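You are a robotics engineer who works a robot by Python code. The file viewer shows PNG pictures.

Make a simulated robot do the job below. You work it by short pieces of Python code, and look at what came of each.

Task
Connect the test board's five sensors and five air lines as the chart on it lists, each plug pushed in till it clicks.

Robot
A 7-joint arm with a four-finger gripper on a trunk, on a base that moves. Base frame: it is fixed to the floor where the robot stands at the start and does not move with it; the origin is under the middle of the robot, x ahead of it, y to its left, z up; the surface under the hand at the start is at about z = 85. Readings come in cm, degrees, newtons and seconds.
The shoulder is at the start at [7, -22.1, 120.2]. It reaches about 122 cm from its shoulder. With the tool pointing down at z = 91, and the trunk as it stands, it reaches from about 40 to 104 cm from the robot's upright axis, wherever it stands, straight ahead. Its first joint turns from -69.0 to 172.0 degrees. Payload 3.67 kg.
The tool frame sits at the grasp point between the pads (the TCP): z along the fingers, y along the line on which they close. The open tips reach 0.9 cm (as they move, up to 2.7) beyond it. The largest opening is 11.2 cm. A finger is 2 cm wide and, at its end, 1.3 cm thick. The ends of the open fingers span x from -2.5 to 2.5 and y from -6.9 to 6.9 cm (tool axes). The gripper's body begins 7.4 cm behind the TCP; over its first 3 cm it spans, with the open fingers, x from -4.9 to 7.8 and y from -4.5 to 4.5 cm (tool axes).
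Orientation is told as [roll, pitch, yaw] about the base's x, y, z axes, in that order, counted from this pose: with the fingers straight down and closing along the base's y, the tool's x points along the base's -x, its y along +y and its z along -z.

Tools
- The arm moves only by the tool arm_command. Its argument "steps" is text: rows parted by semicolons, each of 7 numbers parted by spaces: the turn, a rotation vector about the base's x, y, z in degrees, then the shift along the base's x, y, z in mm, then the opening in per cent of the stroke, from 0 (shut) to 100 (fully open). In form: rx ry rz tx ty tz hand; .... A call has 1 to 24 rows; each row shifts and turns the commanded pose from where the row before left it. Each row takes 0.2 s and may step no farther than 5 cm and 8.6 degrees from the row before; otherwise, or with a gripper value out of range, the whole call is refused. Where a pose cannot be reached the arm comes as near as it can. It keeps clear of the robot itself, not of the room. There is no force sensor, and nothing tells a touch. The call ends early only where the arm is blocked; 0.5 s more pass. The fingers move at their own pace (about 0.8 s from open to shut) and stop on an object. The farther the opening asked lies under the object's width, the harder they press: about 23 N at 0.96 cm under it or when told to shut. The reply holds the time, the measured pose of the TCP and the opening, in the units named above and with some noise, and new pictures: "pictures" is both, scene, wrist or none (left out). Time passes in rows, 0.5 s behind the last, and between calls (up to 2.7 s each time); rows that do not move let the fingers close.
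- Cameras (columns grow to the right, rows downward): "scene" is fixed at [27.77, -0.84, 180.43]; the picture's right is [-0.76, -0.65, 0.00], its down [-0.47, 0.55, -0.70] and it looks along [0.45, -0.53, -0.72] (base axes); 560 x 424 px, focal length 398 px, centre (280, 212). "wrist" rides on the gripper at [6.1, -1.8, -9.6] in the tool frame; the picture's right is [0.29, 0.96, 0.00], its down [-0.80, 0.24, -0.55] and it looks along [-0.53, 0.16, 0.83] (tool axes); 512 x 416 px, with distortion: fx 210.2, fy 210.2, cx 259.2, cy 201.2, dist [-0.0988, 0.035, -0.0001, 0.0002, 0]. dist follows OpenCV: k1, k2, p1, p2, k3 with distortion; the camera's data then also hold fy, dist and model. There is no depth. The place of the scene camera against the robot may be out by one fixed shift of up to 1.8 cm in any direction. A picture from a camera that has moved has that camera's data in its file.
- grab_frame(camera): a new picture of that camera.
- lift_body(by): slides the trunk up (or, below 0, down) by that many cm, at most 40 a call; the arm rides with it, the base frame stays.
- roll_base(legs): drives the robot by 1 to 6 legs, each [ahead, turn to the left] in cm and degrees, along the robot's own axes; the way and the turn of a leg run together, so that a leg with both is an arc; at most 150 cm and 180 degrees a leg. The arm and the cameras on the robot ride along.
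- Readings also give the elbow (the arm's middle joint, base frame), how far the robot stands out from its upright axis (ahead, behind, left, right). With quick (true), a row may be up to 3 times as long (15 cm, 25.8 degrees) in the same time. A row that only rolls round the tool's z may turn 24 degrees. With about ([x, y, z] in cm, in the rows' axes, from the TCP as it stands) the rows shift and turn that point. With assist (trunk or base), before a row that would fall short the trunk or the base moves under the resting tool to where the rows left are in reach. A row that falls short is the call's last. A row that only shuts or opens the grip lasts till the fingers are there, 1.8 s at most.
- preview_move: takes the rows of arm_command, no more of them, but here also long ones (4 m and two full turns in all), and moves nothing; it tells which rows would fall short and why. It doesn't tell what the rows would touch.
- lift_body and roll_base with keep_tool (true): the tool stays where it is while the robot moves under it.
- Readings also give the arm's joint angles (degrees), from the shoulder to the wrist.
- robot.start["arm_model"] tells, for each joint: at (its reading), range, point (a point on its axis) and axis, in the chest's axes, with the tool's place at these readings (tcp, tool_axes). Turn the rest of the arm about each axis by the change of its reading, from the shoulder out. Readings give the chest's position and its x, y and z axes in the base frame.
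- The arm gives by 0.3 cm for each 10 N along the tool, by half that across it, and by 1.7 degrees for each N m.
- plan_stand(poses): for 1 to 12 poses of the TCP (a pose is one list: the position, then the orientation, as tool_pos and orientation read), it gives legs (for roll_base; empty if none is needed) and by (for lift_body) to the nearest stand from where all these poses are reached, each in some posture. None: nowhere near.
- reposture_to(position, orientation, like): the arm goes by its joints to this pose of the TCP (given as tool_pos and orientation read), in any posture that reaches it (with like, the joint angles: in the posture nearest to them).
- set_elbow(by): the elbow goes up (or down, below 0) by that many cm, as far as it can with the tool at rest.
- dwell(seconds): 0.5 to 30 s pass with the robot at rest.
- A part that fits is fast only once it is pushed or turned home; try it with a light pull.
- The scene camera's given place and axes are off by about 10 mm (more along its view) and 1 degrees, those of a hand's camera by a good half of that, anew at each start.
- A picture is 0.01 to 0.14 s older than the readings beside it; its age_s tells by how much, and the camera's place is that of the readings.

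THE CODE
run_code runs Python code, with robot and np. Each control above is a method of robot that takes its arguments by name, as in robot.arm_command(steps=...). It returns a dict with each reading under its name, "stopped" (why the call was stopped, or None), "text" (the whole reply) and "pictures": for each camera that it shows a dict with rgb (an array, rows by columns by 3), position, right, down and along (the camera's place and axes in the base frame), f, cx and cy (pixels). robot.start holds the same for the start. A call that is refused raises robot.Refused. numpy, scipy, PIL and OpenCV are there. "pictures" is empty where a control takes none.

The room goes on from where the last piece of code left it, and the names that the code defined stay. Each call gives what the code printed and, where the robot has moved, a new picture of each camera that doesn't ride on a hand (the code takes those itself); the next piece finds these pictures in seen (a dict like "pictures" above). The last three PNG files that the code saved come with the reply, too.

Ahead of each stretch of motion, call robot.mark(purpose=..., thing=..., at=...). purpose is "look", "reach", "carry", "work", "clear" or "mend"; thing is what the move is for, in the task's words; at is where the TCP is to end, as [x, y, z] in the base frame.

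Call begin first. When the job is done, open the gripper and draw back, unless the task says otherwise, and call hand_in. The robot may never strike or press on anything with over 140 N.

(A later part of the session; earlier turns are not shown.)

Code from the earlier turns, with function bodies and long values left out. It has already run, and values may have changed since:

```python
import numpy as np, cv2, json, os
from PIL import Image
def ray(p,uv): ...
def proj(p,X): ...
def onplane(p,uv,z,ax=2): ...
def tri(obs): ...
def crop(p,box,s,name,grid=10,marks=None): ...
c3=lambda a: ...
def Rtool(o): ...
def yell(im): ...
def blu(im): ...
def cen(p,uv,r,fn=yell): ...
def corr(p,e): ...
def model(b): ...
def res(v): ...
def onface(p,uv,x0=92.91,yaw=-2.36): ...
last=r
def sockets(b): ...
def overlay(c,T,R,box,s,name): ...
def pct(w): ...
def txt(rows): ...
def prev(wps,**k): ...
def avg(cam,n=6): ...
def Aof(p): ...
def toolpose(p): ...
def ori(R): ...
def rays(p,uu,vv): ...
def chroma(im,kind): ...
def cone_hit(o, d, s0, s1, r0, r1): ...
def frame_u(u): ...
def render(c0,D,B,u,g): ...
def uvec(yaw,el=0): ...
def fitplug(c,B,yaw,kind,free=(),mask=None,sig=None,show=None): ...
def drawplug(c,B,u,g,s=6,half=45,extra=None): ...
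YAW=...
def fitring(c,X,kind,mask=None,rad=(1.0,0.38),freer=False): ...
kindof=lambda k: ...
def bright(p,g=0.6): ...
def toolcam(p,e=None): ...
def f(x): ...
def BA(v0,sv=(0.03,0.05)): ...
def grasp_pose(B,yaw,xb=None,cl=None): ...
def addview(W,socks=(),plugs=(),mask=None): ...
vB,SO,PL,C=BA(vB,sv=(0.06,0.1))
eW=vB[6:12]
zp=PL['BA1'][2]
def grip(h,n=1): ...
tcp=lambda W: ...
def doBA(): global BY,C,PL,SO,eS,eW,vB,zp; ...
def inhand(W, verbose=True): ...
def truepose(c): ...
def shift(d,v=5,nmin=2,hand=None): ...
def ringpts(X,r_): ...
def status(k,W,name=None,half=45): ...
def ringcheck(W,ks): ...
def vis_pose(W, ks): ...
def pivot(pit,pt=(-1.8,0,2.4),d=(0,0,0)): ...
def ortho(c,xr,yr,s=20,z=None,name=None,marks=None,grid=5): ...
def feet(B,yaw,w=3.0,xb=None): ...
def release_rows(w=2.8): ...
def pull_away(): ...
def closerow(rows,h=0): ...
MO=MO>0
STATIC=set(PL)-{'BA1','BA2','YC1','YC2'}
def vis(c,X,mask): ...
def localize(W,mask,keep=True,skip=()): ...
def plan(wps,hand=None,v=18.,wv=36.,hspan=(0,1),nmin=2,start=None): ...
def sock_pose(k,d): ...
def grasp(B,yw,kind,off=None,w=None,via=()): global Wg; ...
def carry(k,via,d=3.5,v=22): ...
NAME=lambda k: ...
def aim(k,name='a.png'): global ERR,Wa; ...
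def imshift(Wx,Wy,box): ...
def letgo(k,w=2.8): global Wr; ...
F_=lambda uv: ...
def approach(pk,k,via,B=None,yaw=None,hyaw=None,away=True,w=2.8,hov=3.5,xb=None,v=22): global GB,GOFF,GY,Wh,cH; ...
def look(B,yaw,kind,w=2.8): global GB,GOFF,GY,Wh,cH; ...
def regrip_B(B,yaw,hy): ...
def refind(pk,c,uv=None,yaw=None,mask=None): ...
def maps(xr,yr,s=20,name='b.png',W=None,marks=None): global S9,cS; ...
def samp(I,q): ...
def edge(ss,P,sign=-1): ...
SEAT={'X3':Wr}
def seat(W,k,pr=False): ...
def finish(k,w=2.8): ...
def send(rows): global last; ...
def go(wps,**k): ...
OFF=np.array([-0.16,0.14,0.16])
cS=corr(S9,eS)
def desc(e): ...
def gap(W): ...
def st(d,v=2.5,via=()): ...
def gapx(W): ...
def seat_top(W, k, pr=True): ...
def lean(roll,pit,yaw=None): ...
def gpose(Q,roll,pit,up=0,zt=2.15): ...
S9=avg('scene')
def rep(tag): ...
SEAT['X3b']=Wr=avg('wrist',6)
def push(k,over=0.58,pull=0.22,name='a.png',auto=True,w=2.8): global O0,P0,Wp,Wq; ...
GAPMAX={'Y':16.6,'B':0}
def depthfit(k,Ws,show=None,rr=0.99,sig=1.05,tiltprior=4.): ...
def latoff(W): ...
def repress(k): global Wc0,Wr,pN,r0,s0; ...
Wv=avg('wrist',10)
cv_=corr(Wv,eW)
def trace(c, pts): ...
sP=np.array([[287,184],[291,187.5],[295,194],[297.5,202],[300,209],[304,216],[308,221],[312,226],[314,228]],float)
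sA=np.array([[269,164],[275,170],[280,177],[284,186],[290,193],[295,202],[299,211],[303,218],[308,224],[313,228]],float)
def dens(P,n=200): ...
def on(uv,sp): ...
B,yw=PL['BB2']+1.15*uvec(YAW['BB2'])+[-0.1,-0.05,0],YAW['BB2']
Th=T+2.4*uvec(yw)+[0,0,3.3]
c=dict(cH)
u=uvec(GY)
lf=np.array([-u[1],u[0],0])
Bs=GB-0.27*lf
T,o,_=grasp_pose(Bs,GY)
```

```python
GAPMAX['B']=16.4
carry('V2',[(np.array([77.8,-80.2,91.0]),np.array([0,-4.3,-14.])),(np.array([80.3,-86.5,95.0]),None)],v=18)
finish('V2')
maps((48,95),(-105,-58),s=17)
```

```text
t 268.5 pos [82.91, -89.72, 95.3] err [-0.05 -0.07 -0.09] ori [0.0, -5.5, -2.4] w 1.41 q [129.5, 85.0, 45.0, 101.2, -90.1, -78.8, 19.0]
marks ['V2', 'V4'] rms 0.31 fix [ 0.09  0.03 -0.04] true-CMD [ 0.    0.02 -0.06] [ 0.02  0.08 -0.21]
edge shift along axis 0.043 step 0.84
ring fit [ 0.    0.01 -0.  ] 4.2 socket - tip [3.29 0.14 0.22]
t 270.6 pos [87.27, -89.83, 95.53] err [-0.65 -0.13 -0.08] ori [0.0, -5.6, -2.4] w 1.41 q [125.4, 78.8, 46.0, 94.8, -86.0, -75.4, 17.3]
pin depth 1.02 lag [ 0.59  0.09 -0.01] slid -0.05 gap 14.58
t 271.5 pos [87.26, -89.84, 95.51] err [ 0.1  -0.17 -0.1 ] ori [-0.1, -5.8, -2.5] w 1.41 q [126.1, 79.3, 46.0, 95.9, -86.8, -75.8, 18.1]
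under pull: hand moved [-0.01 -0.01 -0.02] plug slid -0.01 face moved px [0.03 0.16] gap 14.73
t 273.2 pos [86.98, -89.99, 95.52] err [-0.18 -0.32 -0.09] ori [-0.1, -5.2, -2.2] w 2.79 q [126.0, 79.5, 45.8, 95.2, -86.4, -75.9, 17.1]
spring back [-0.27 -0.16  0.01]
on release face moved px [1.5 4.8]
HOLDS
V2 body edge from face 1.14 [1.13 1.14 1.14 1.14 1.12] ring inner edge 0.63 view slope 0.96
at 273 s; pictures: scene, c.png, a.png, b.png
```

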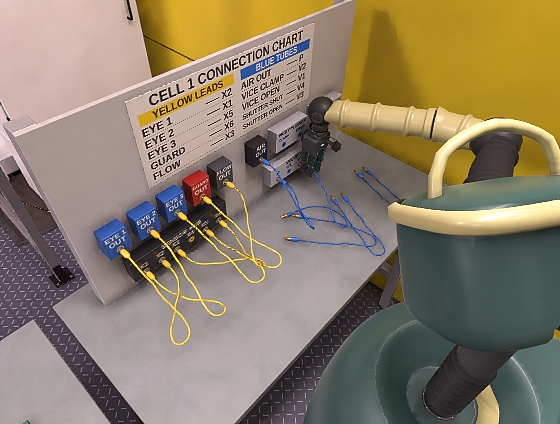

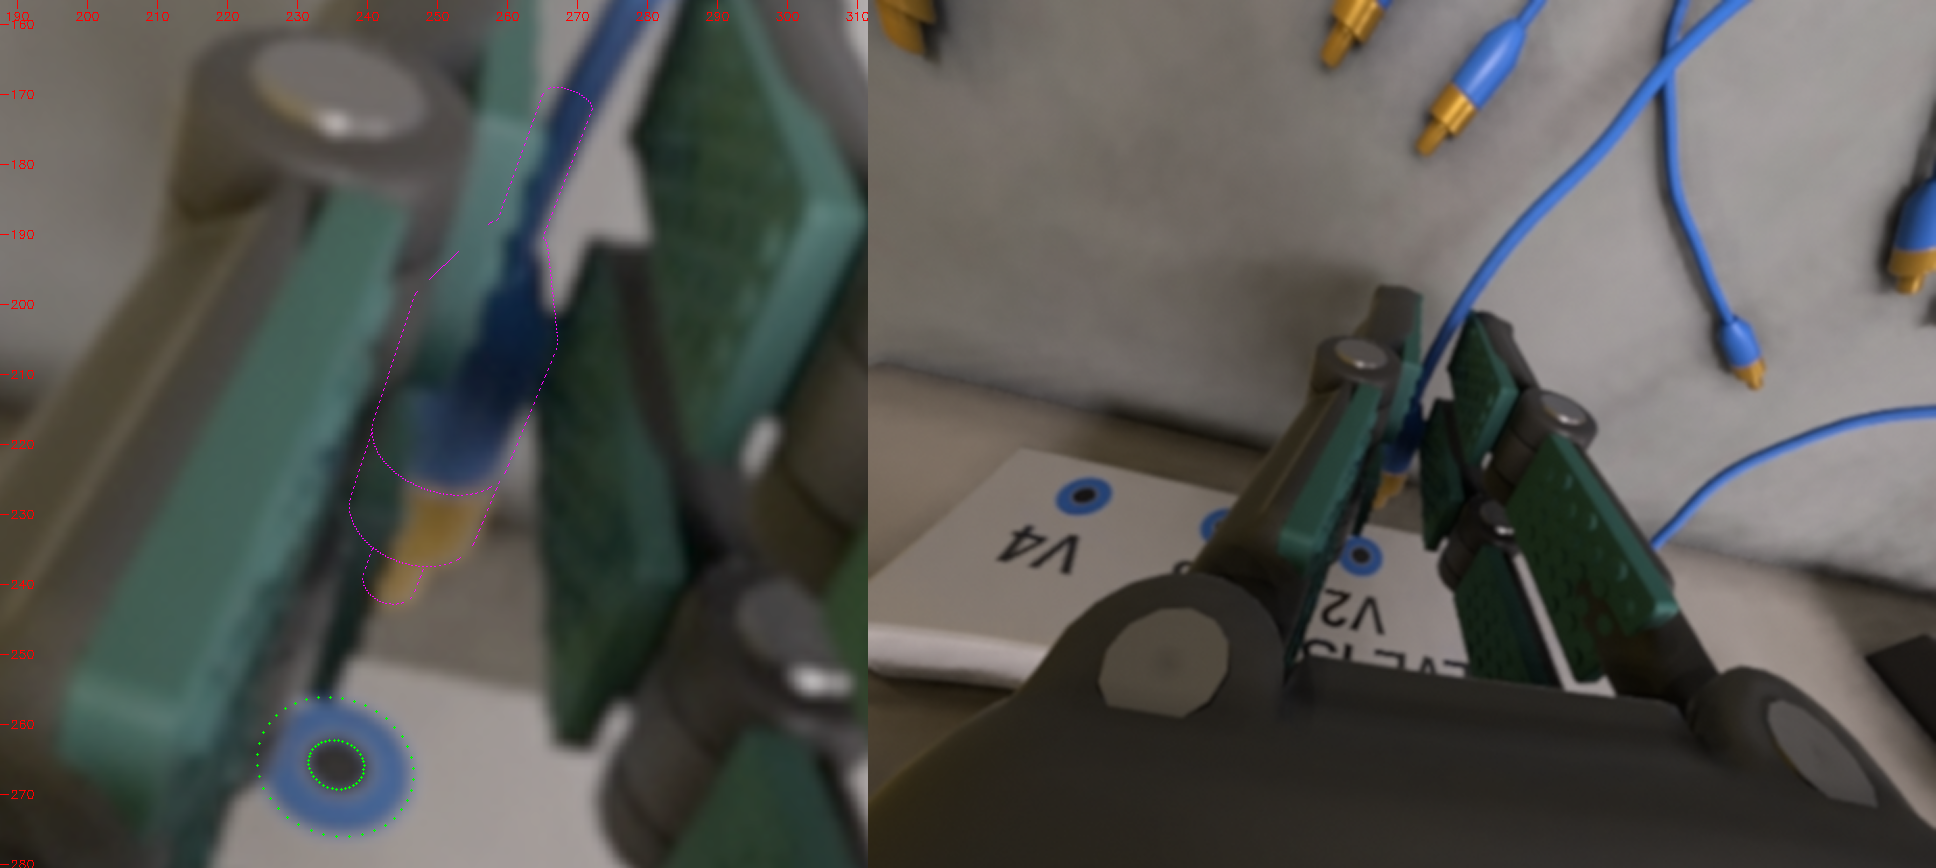

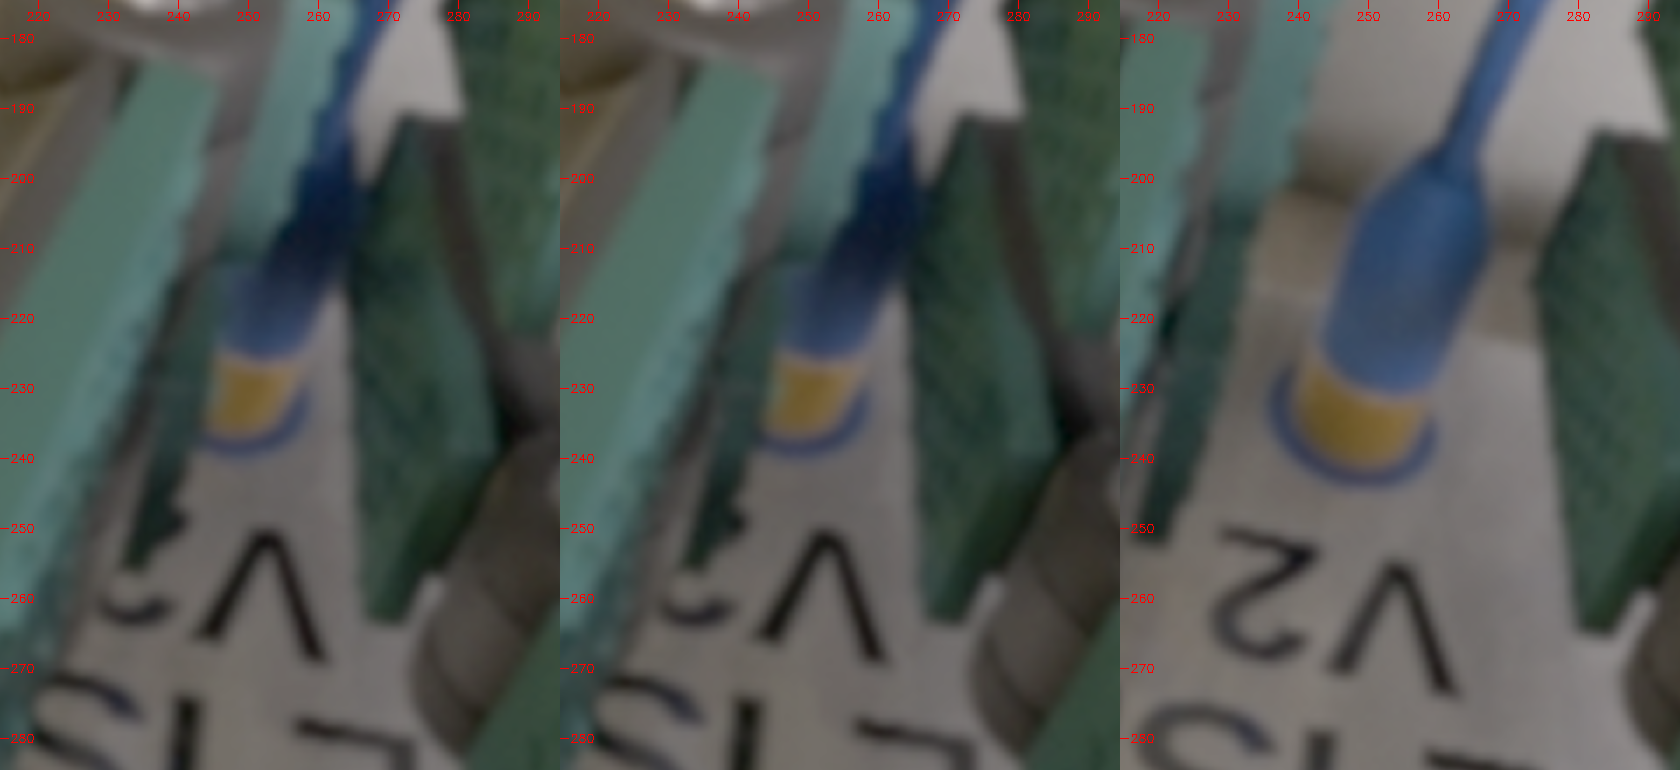

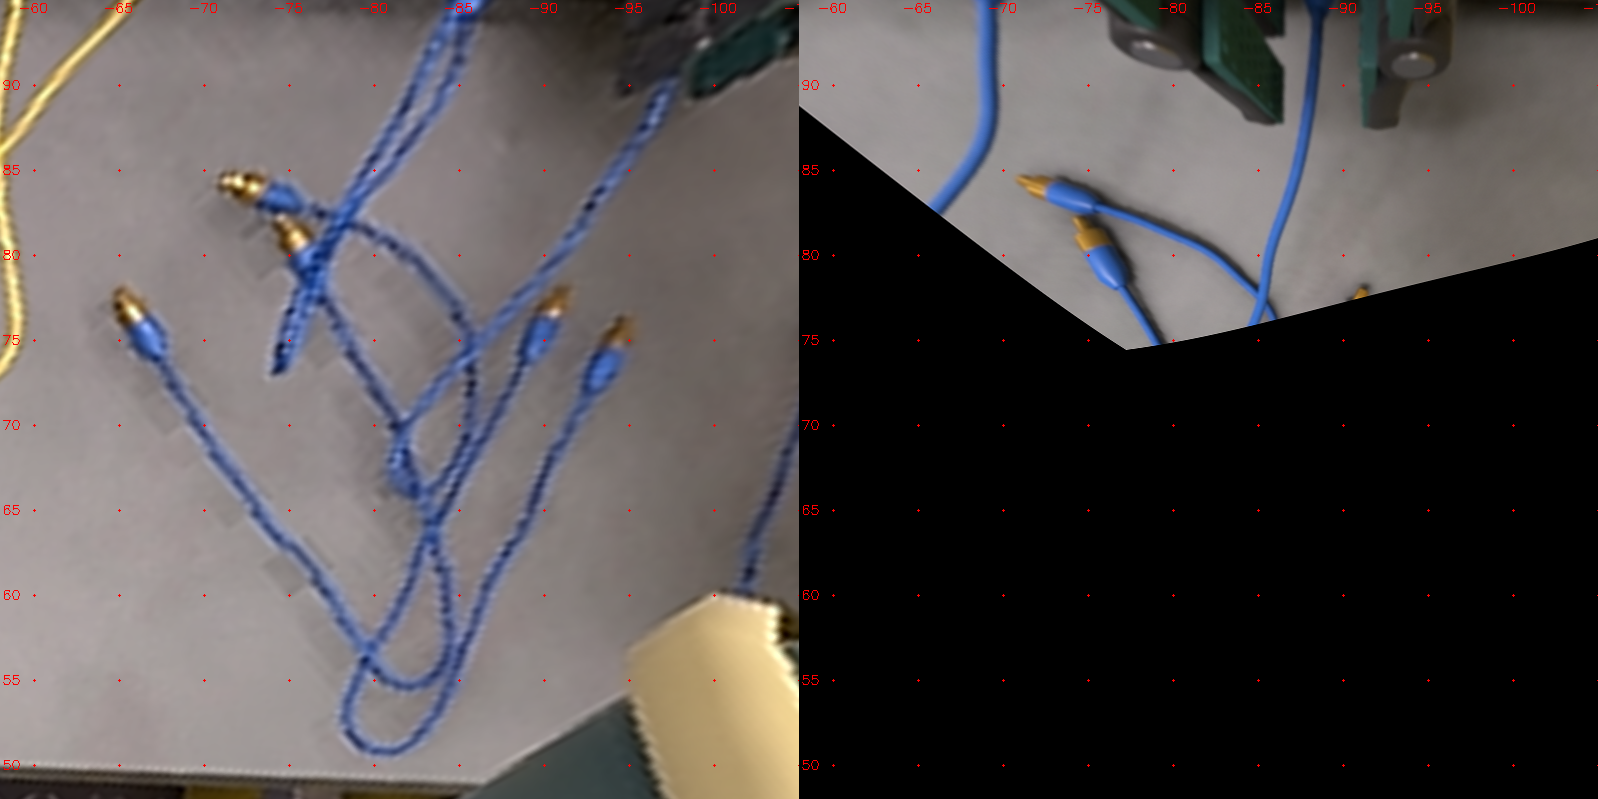

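```python
for pk in('BB1','BC1','BC2'): STATIC.discard(pk)
cw=corr(Wr,eW)
PL['BC2']=np.array([79.4,-76.1,zp]);YAW['BC2']=33
B,yw=refind('BC2',cw,mask=MO)
crop(S9,(270,190,400,290),10,'c.png')
approach('BC2','V1',[(np.array([80.5,-84.0,98.5]),np.array([0,-4.5,16.])),(np.array([77.8,-78.6,94.8]),np.array([0,-4,yw-3]))],B=B,yaw=yw,w=2.6,v=20)
```

```text
BC2 [ 80.21 -75.61  85.61] 32.6 0.07
t 275.5 pos [77.35, -77.43, 91.19] err [-0.19  0.13 -0.04] ori [0.0, -3.9, 32.5] w 2.59 q [127.9, 85.8, 42.4, 115.6, -91.7, -76.2, -2.1]
no landmarks
plug [ 80.31 -75.64  85.61] moved [ 0.1  -0.03  0.  ] yaw 31.2 fit 0.127 GOFF [-0.14  0.17  0.14]
at 276 s; pictures: scene, c.png, b.png
```

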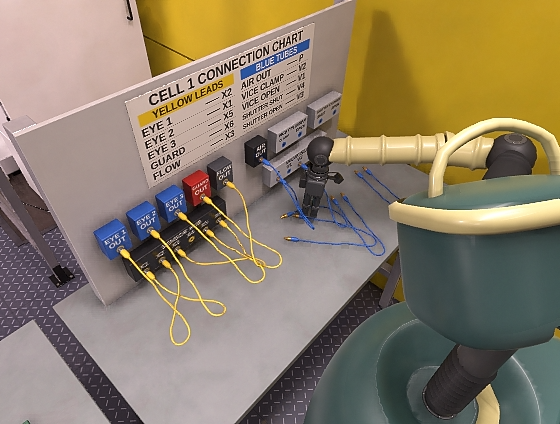

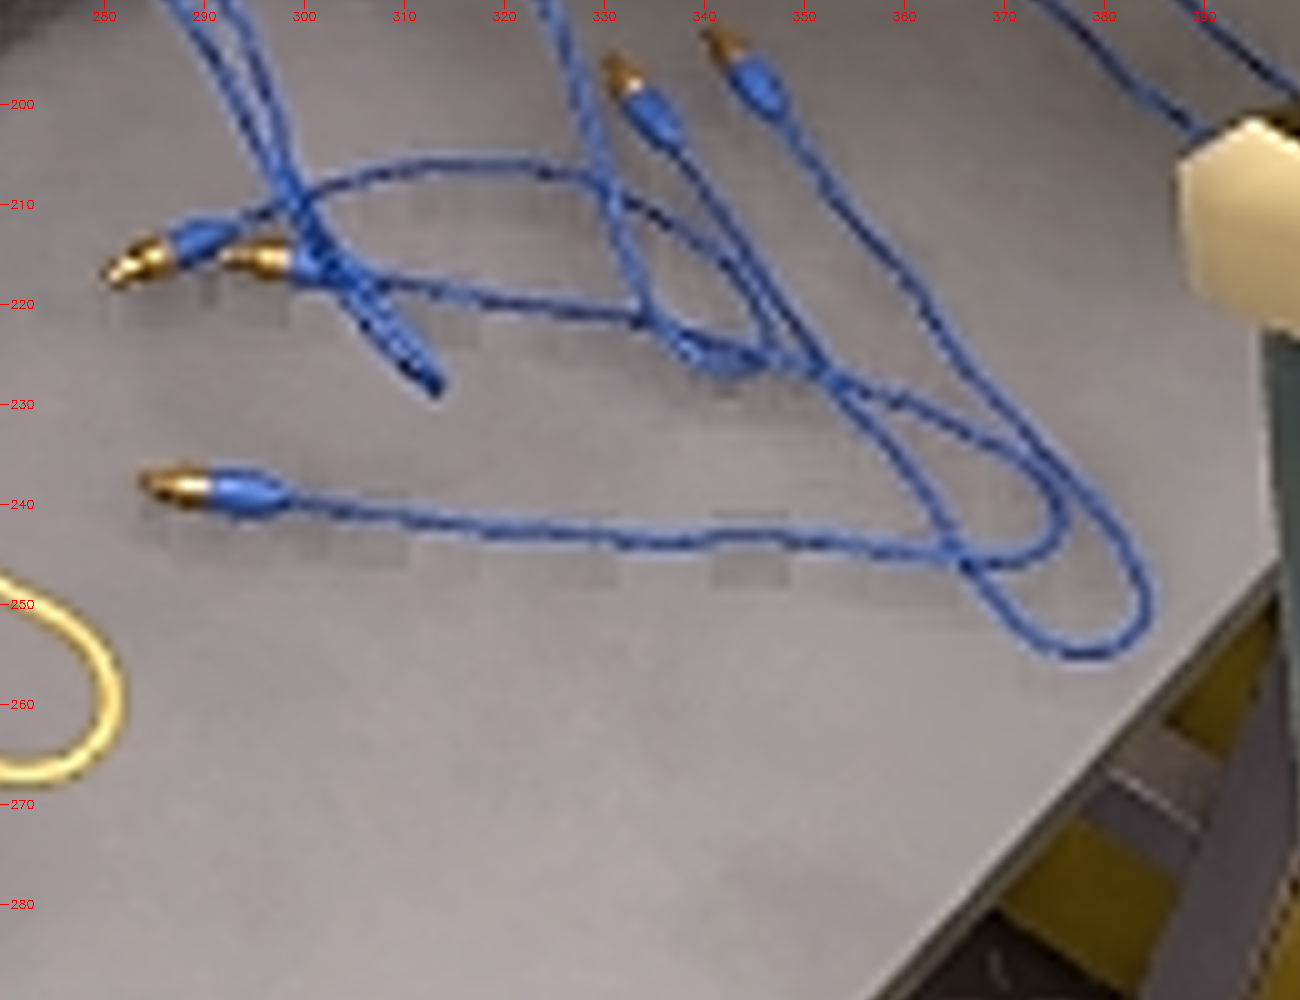

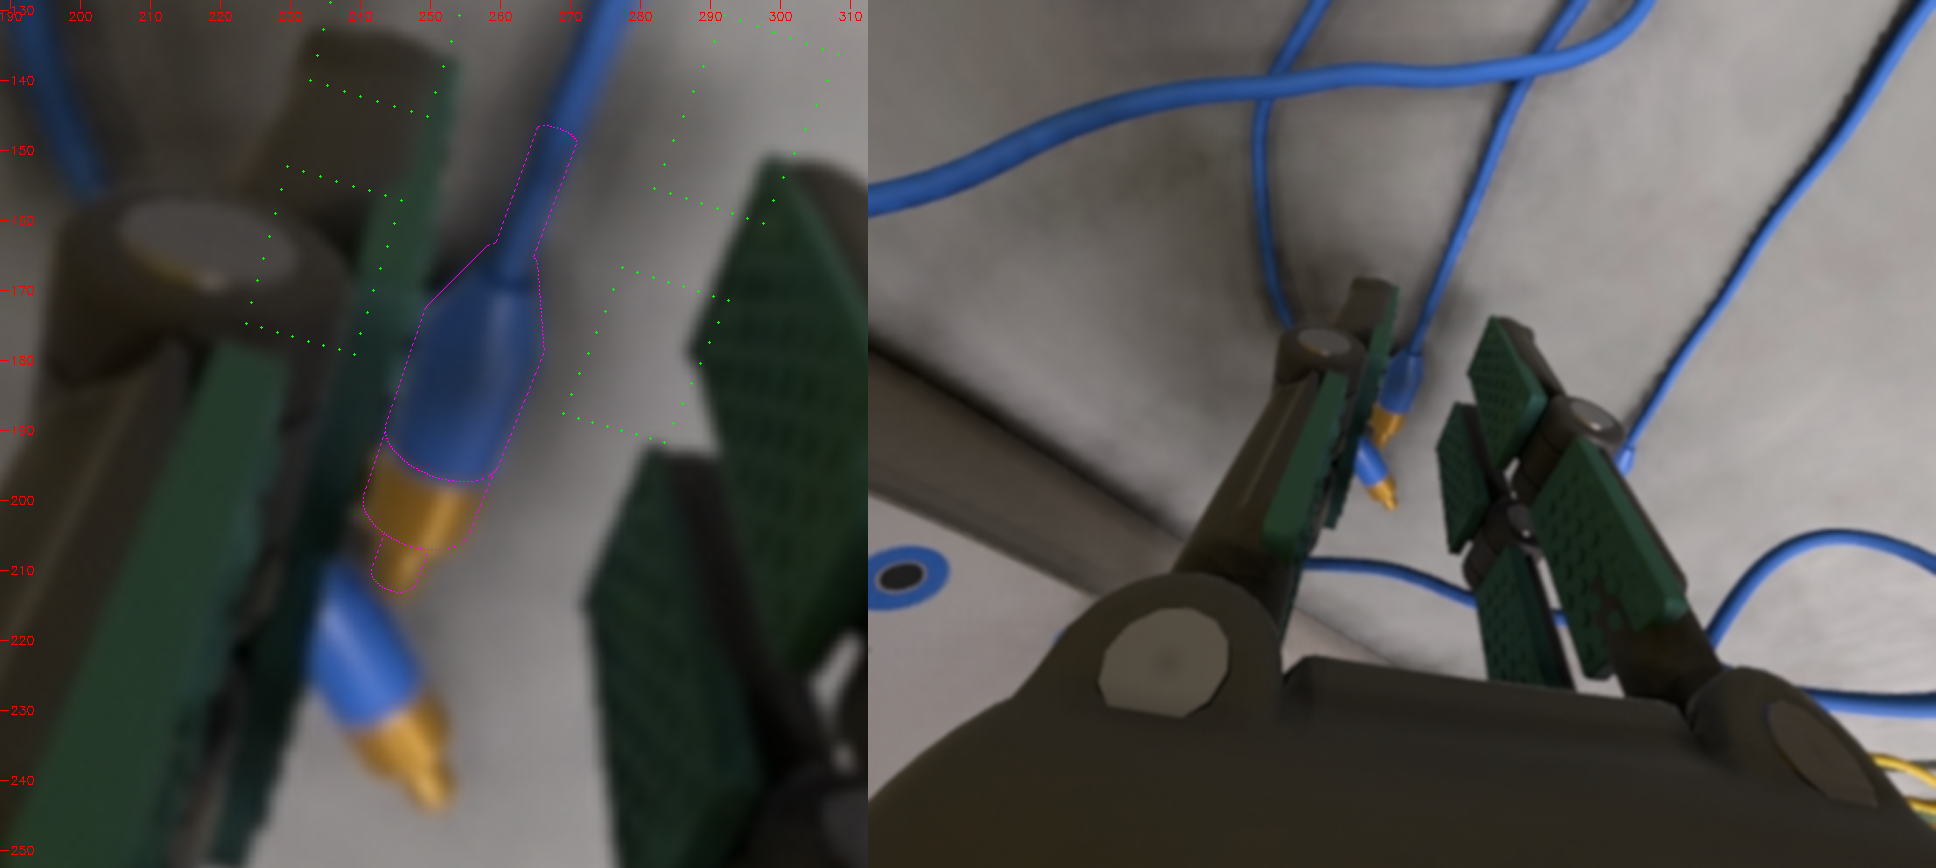

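```python
GAPMAX['B']=15.5
grasp(GB,0.5*(GY+32.6),'B',off=GOFF)
carry('V1',[(np.array([77.5,-77.9,90.2]),np.array([0,-4.2,27.])),(np.array([79.3,-81.3,93.8]),np.array([0,-5,12.]))],v=16)
finish('V1')
maps((48,95),(-105,-58),s=17)
```

```text
t 277.6 pos [77.38, -77.63, 87.81] err [-0.21 -0.05  0.07] ori [0.1, -3.7, 32.0] w 1.39 q [125.7, 84.6, 40.2, 114.6, -93.0, -72.1, -1.4]
edge shift along axis 0.215 step 0.94
t 279.7 pos [83.12, -84.09, 95.37] err [-0.05 -0.   -0.02] ori [-0.2, -5.4, -2.6] w 1.39 q [126.7, 82.9, 46.9, 105.4, -90.2, -77.7, 25.2]
marks ['V1', 'V3', 'V4'] rms 0.33 fix [-0.    0.08 -0.05] true-CMD [ 0.03  0.01 -0.01] [-0.14  0.03 -0.22]
edge shift along axis 0.19 step 0.86
ring fit [-0.   -0.01  0.  ] 4.1 socket - tip [3.12 0.15 0.17]
NOT PUSHED
at 280 s; pictures: scene, c.png, b.png
```

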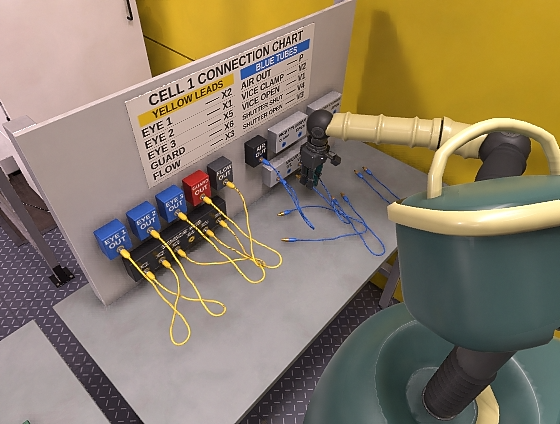

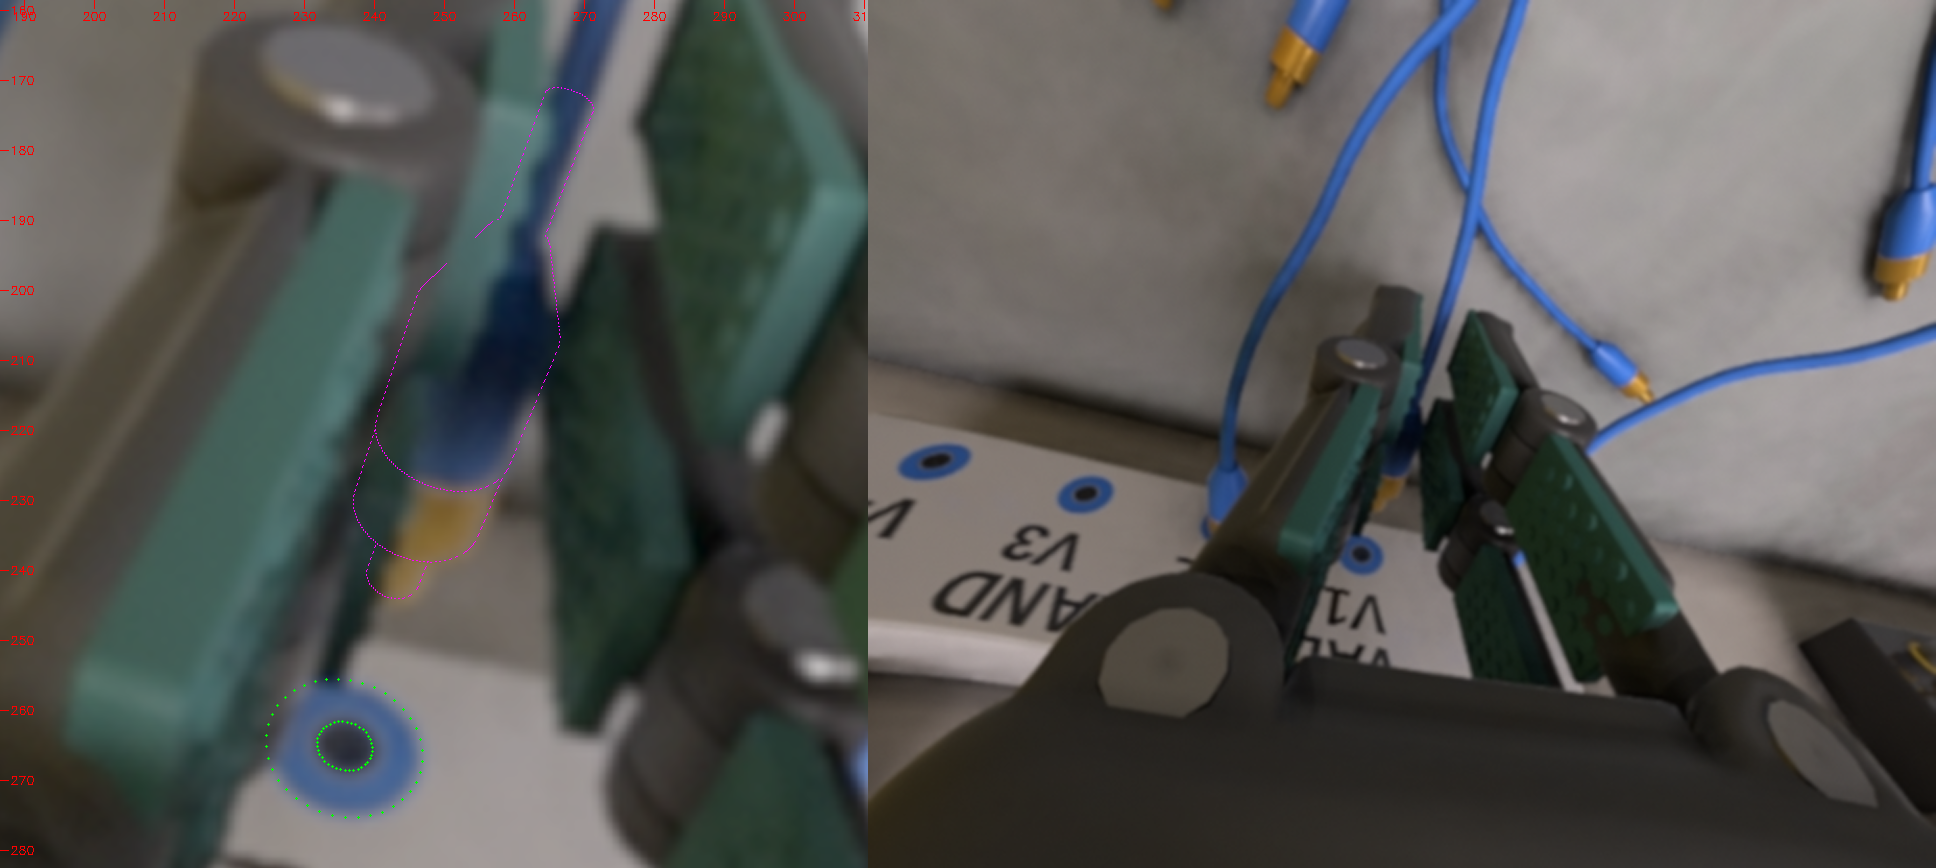

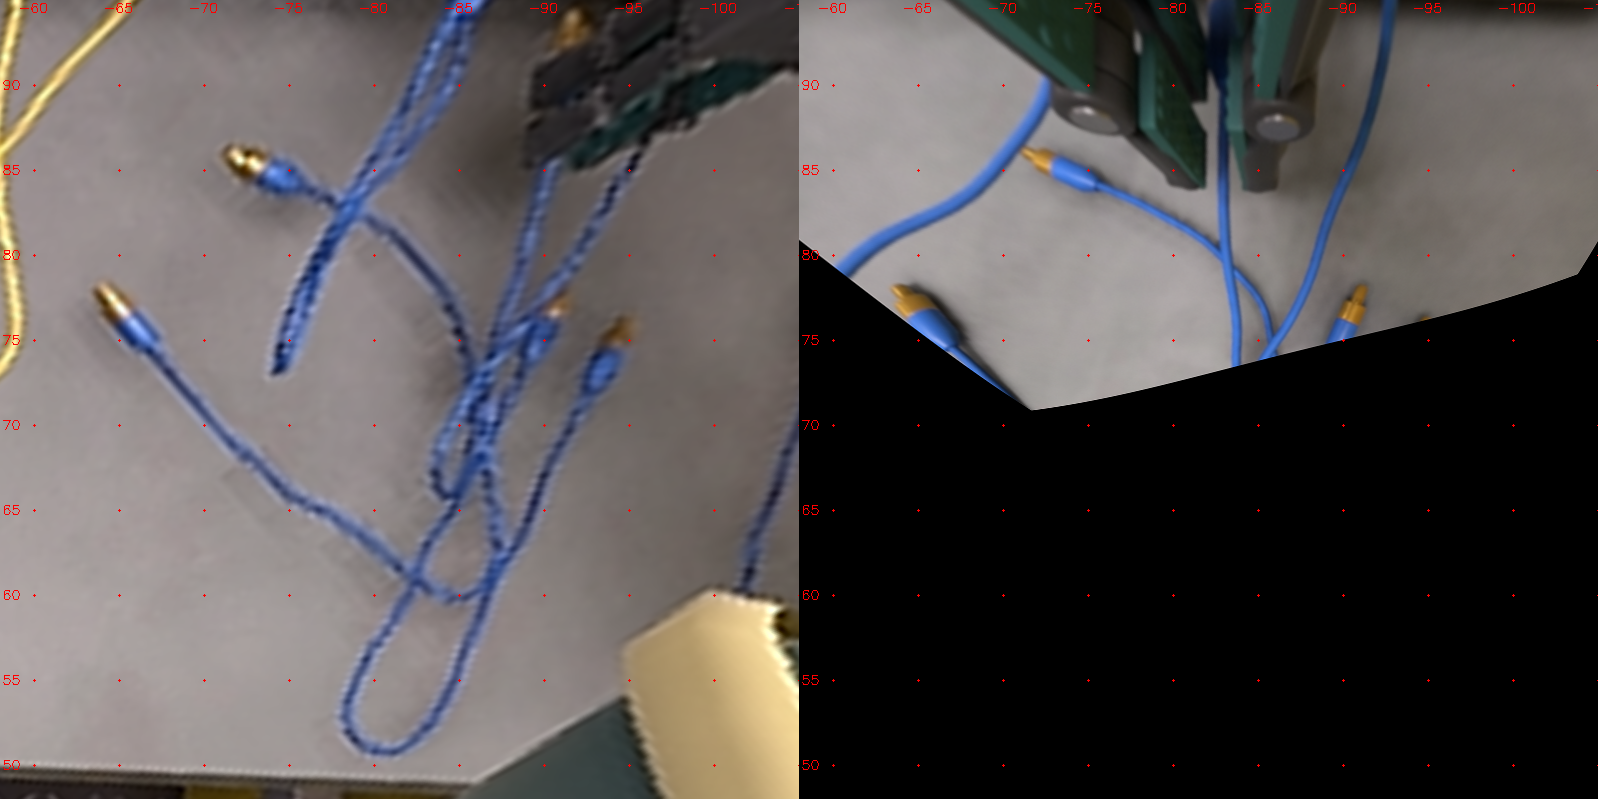

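```python
if push('V1'): SEAT['V1']=Wr;seat(Wr,'V1')
maps((48,95),(-105,-58),s=17)
crop(S9,(270,170,400,275),10,'c.png')
```

```text
t 281.7 pos [87.47, -84.27, 95.55] err [-0.48 -0.15 -0.02] ori [0.1, -5.2, -2.2] w 1.39 q [124.7, 76.8, 46.1, 99.1, -86.1, -74.3, 23.0]
pin depth 1.22 lag [ 0.42  0.16 -0.01] slid -0.01 gap 14.87
t 282.5 pos [87.45, -84.27, 95.53] err [ 0.19 -0.18 -0.04] ori [0.1, -5.6, -2.1] w 1.39 q [125.1, 77.5, 46.1, 99.8, -86.7, -74.3, 23.2]
under pull: hand moved [-0.02 -0.   -0.02] plug slid -0.01 face moved px [-0.14 -0.1 ] gap 14.79
t 284.1 pos [87.08, -84.09, 95.7] err [-0.18  0.    0.13] ori [0.0, -5.4, -2.2] w 2.8 q [125.4, 77.6, 46.0, 100.1, -86.7, -74.8, 23.5]
spring back [-0.38  0.17  0.17]
on release face moved px [-1.97 -0.01]
HOLDS
V1 body edge from face 1.18 [1.15 1.16 1.2  1.19 1.18] ring inner edge 0.61 view slope 0.94
at 284 s; pictures: scene, a.png, b.png, c.png
```

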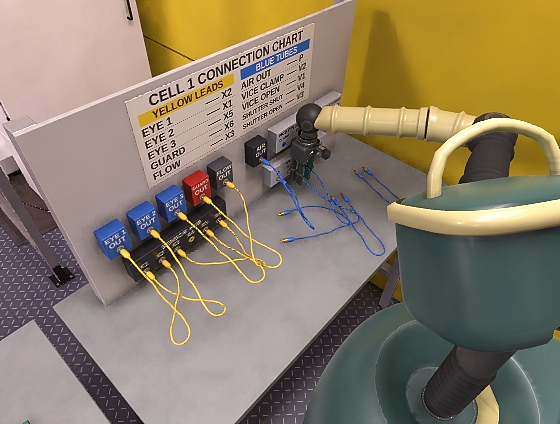

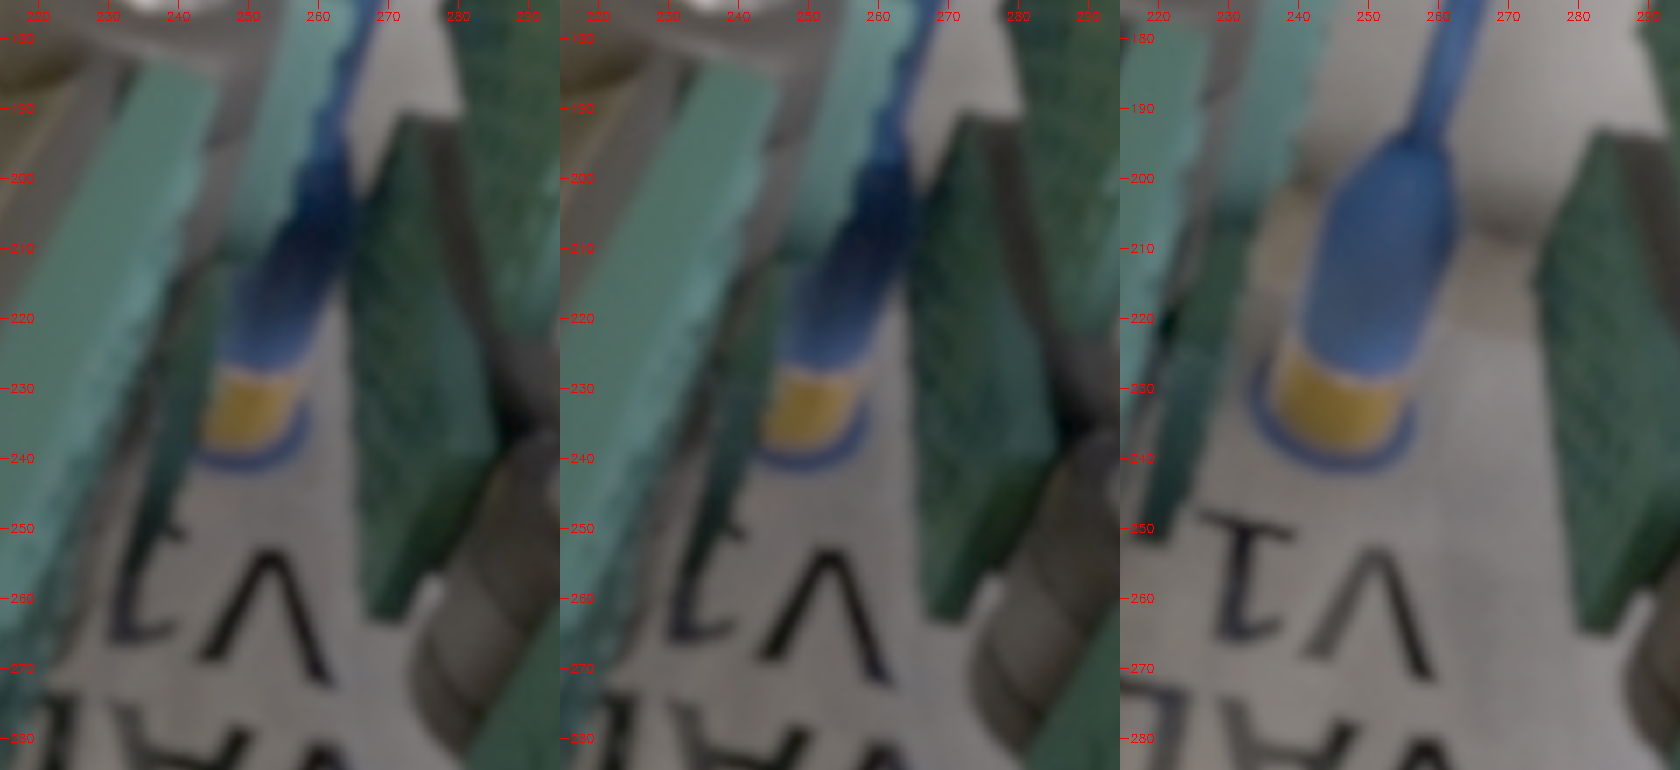

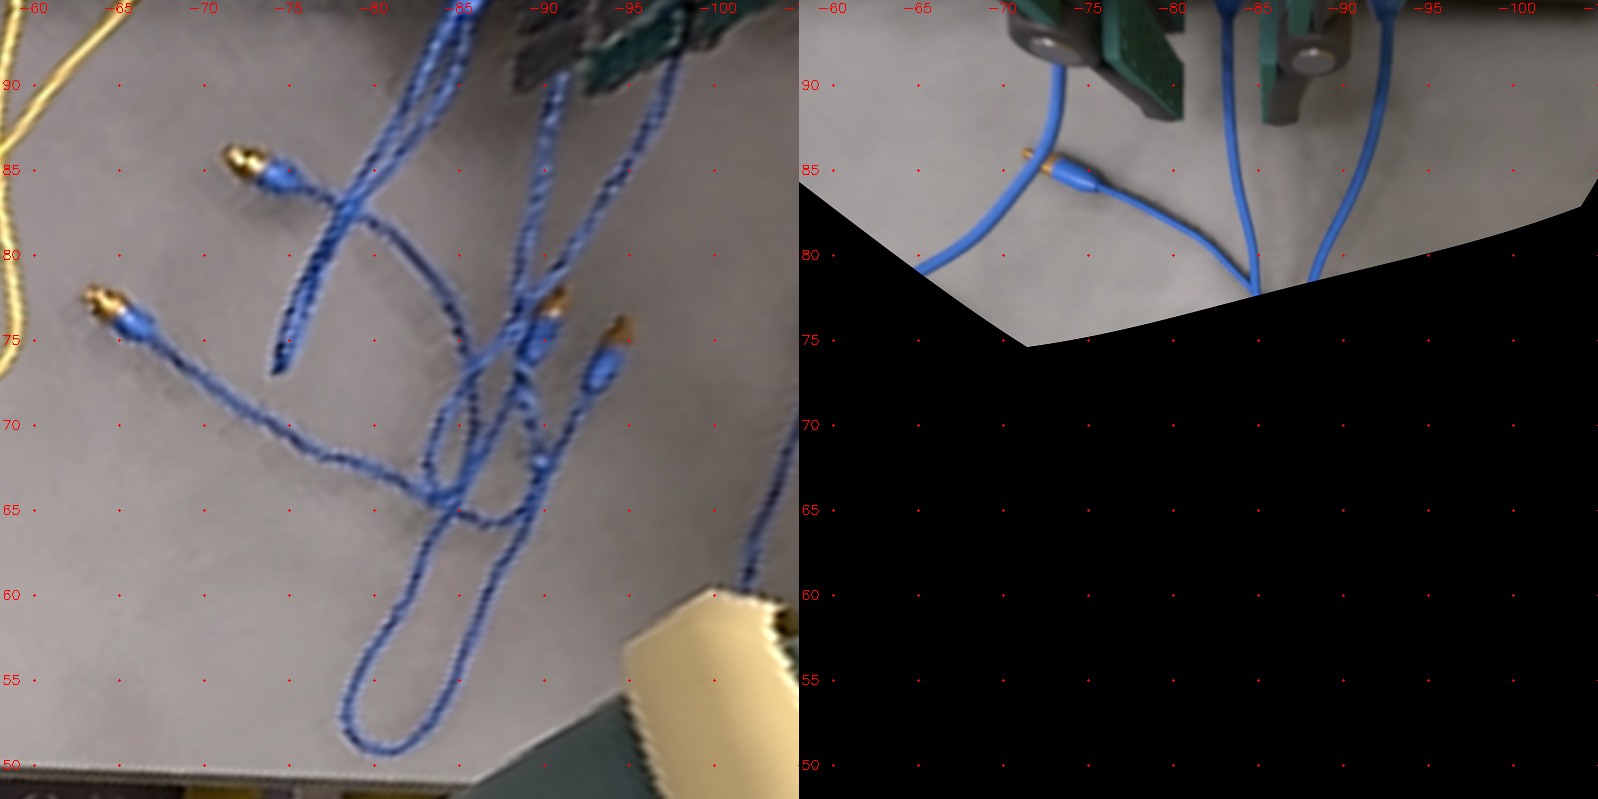

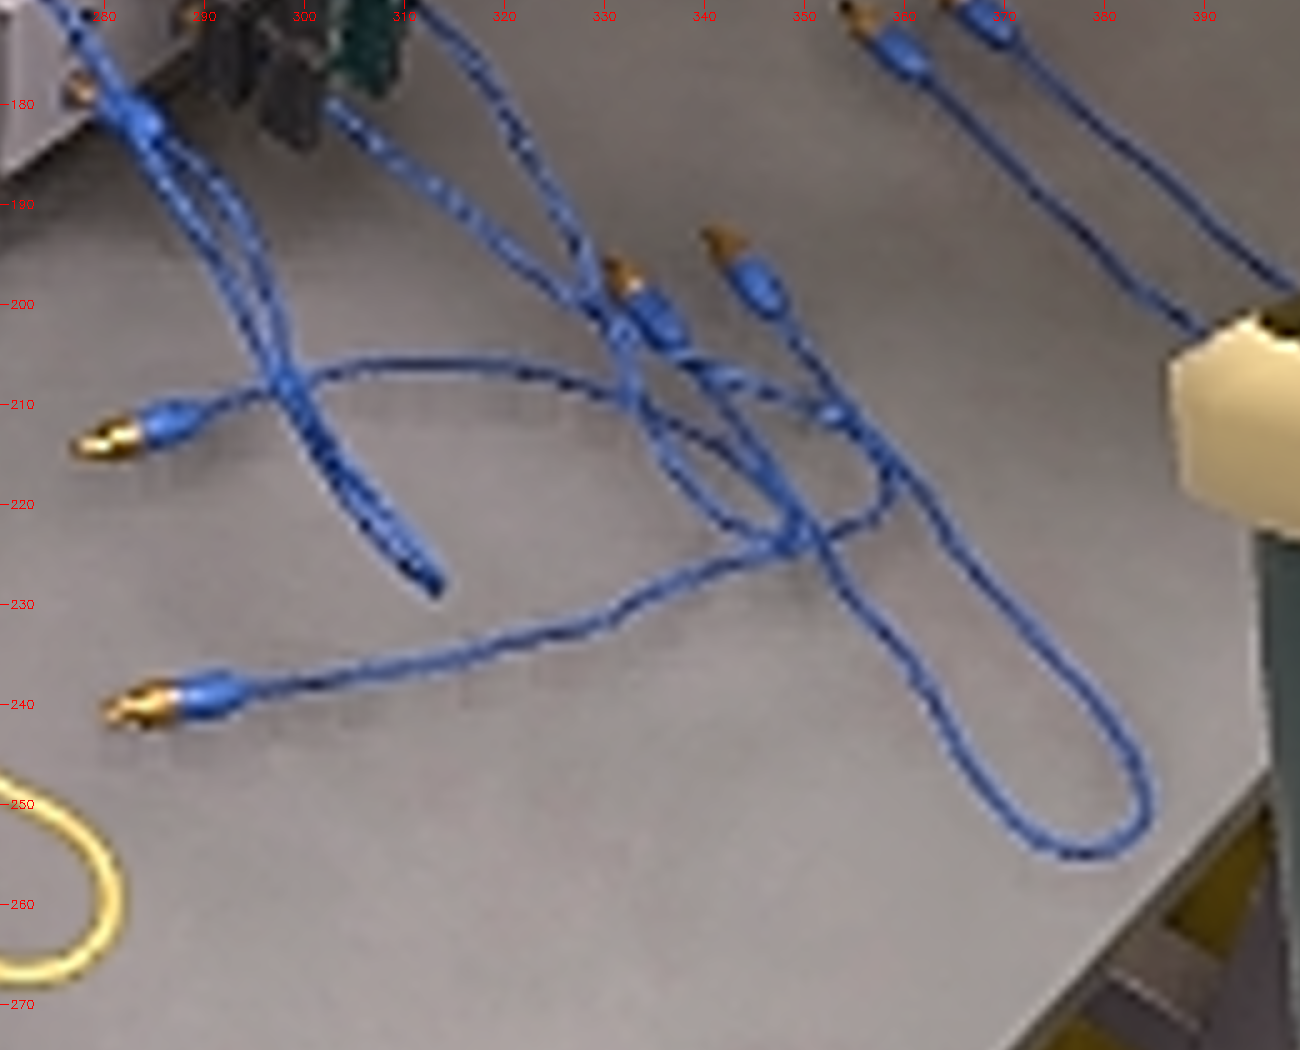

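```python
cw=corr(Wr,eW)
PL['BB1']=np.array([84.7,-74.2,zp]);YAW['BB1']=65
B,yw=refind('BB1',cS)
Bp=np.array([82.1,-80.05,zp])+3.37*uvec(65);T,o,_=grasp_pose(Bp,65);print(T)
robot.mark(purpose='reach',thing=NAME('CLAMP'),at=T.round(1).tolist())
go([pull_away(),(np.array([81.6,-80.6,98.6]),np.array([0,-4.5,24.])),(np.array([81.2,-80.1,94.0]),np.array([0,-4,50.])),(T+[0,0,2.2]-OFF,o)],v=18,wv=42,hand=pct(1.9),hspan=(0.35,0.8))
Wh=avg('wrist',6);c=localize(Wh,MO);c=dict(c);c['rgb']=bright(Wh,0.7)
o1=ortho(c,(74,90),(-88,-70),s=45,z=zp-0.3,marks=feet(Bp,65,1.9),grid=2)
Image.fromarray(np.hstack([o1,cv2.resize(bright(Wh,0.8),(int(512*o1.shape[0]/416),o1.shape[0]),interpolation=cv2.INTER_CUBIC)])).save('b.png')
```

```text
BB1 [ 85.14 -73.5   85.61] 61.3 0.104
[ 82.10122654 -80.04736968  87.88559693]
t 287.3 pos [82.04, -80.15, 89.93] err [-0.22  0.04  0.  ] ori [0.0, -3.8, 64.7] w 1.94 q [120.4, 80.5, 46.4, 106.1, -86.6, -72.7, -40.1]
no landmarks
at 287 s; pictures: scene, b.png
```

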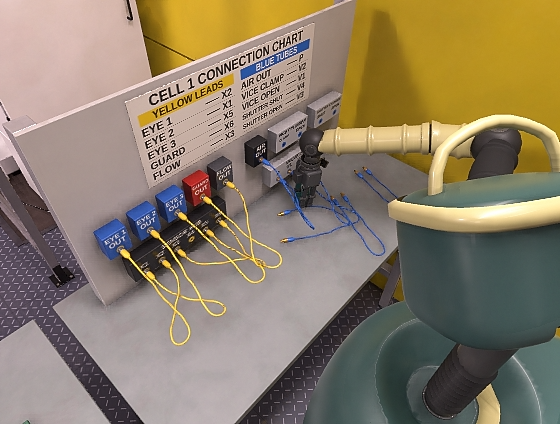

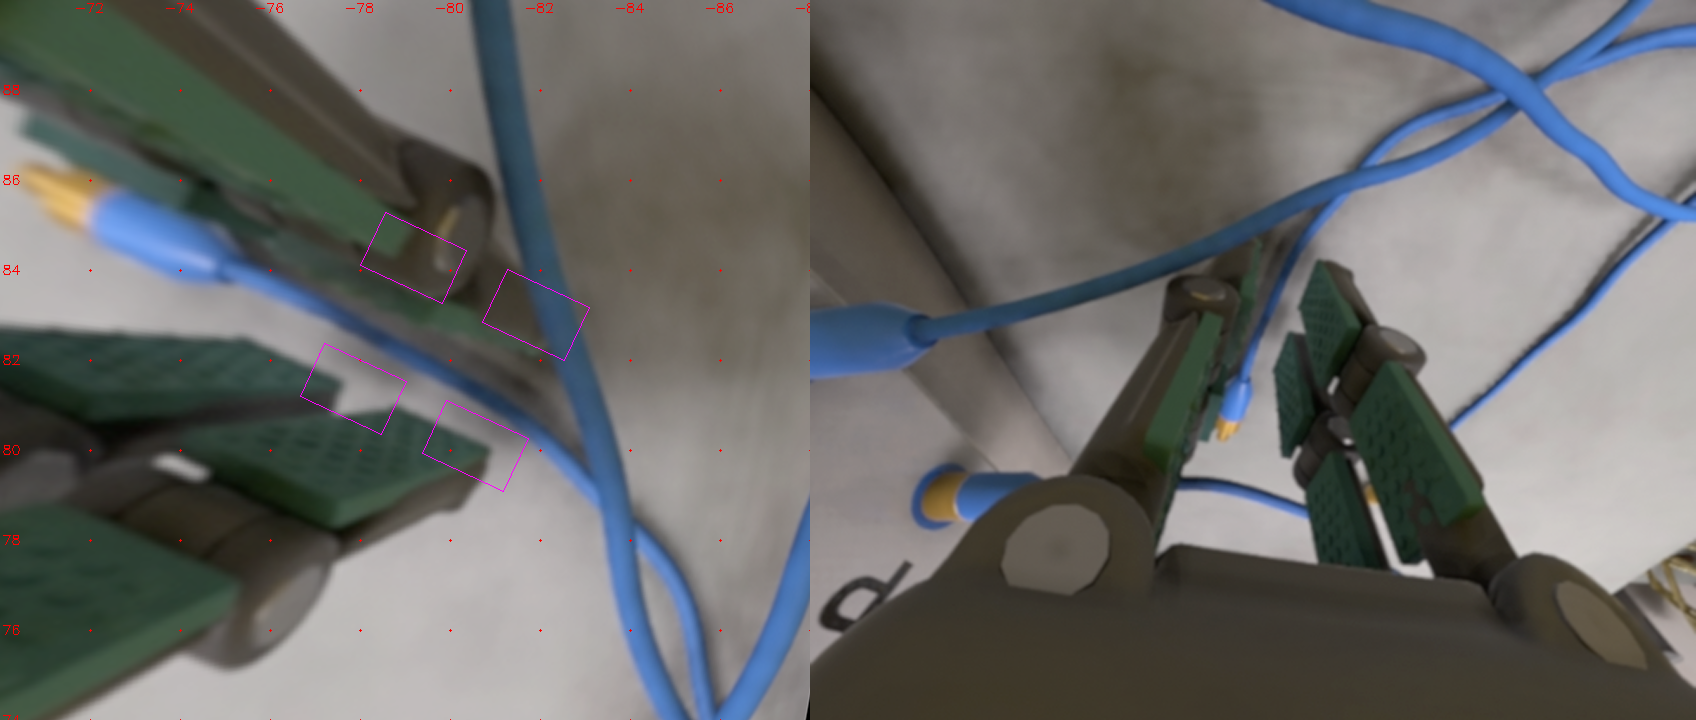

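```python
WP=Wh
def tp(x,y,yw,dz=0): 
    T,o,_=grasp_pose(np.array([x,y,zp])+3.37*uvec(yw),yw);return (T+[0,0,dz]-OFF,o)
send(closerow(plan([tp(81.72,-79.85,61.5,-0.03)],v=7)))
print(last['grip_width']);assert 0.1<last['grip_width']<0.6
robot.mark(purpose='carry',thing=NAME('CLAMP'),at=tp(75.4,-80.8,29)[0].round(1).tolist())
go([tp(78.5,-81.3,46,0.3),tp(75.4,-80.8,29,0.05)],v=10,wv=40)
send(release_rows(2.5))
Wh=avg('wrist',6);c=localize(Wh,MO);c=dict(c);c['rgb']=bright(Wh,0.7)
Bq=np.array([75.4,-80.8,zp])+7.7*uvec(30)
o1=ortho(c,(70,88),(-88,-70),s=45,z=zp,marks=feet(Bq,30,2.5),grid=2)
Image.fromarray(np.hstack([o1,cv2.resize(bright(Wh,0.8),(int(512*o1.shape[0]/416),o1.shape[0]),interpolation=cv2.INTER_CUBIC)])).save('b.png')
```

```text
t 289.4 pos [81.81, -79.95, 87.84] err [-0.07  0.04  0.14] ori [0.2, -3.8, 61.7] w 0.35 q [119.2, 80.3, 45.1, 106.4, -87.4, -70.2, -36.6]
0.35
t 291.3 pos [75.63, -80.83, 88.02] err [0.07 0.11 0.24] ori [-0.2, -4.0, 28.7] w 0.35 q [122.8, 89.8, 44.9, 114.6, -95.2, -74.7, -1.9]
t 291.9 pos [75.56, -80.85, 88.01] err [-0.    0.09  0.23] ori [-0.2, -4.1, 28.7] w 2.49 q [122.8, 89.9, 45.0, 114.5, -95.2, -74.8, -2.0]
no landmarks
at 292 s; pictures: scene, b.png
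```

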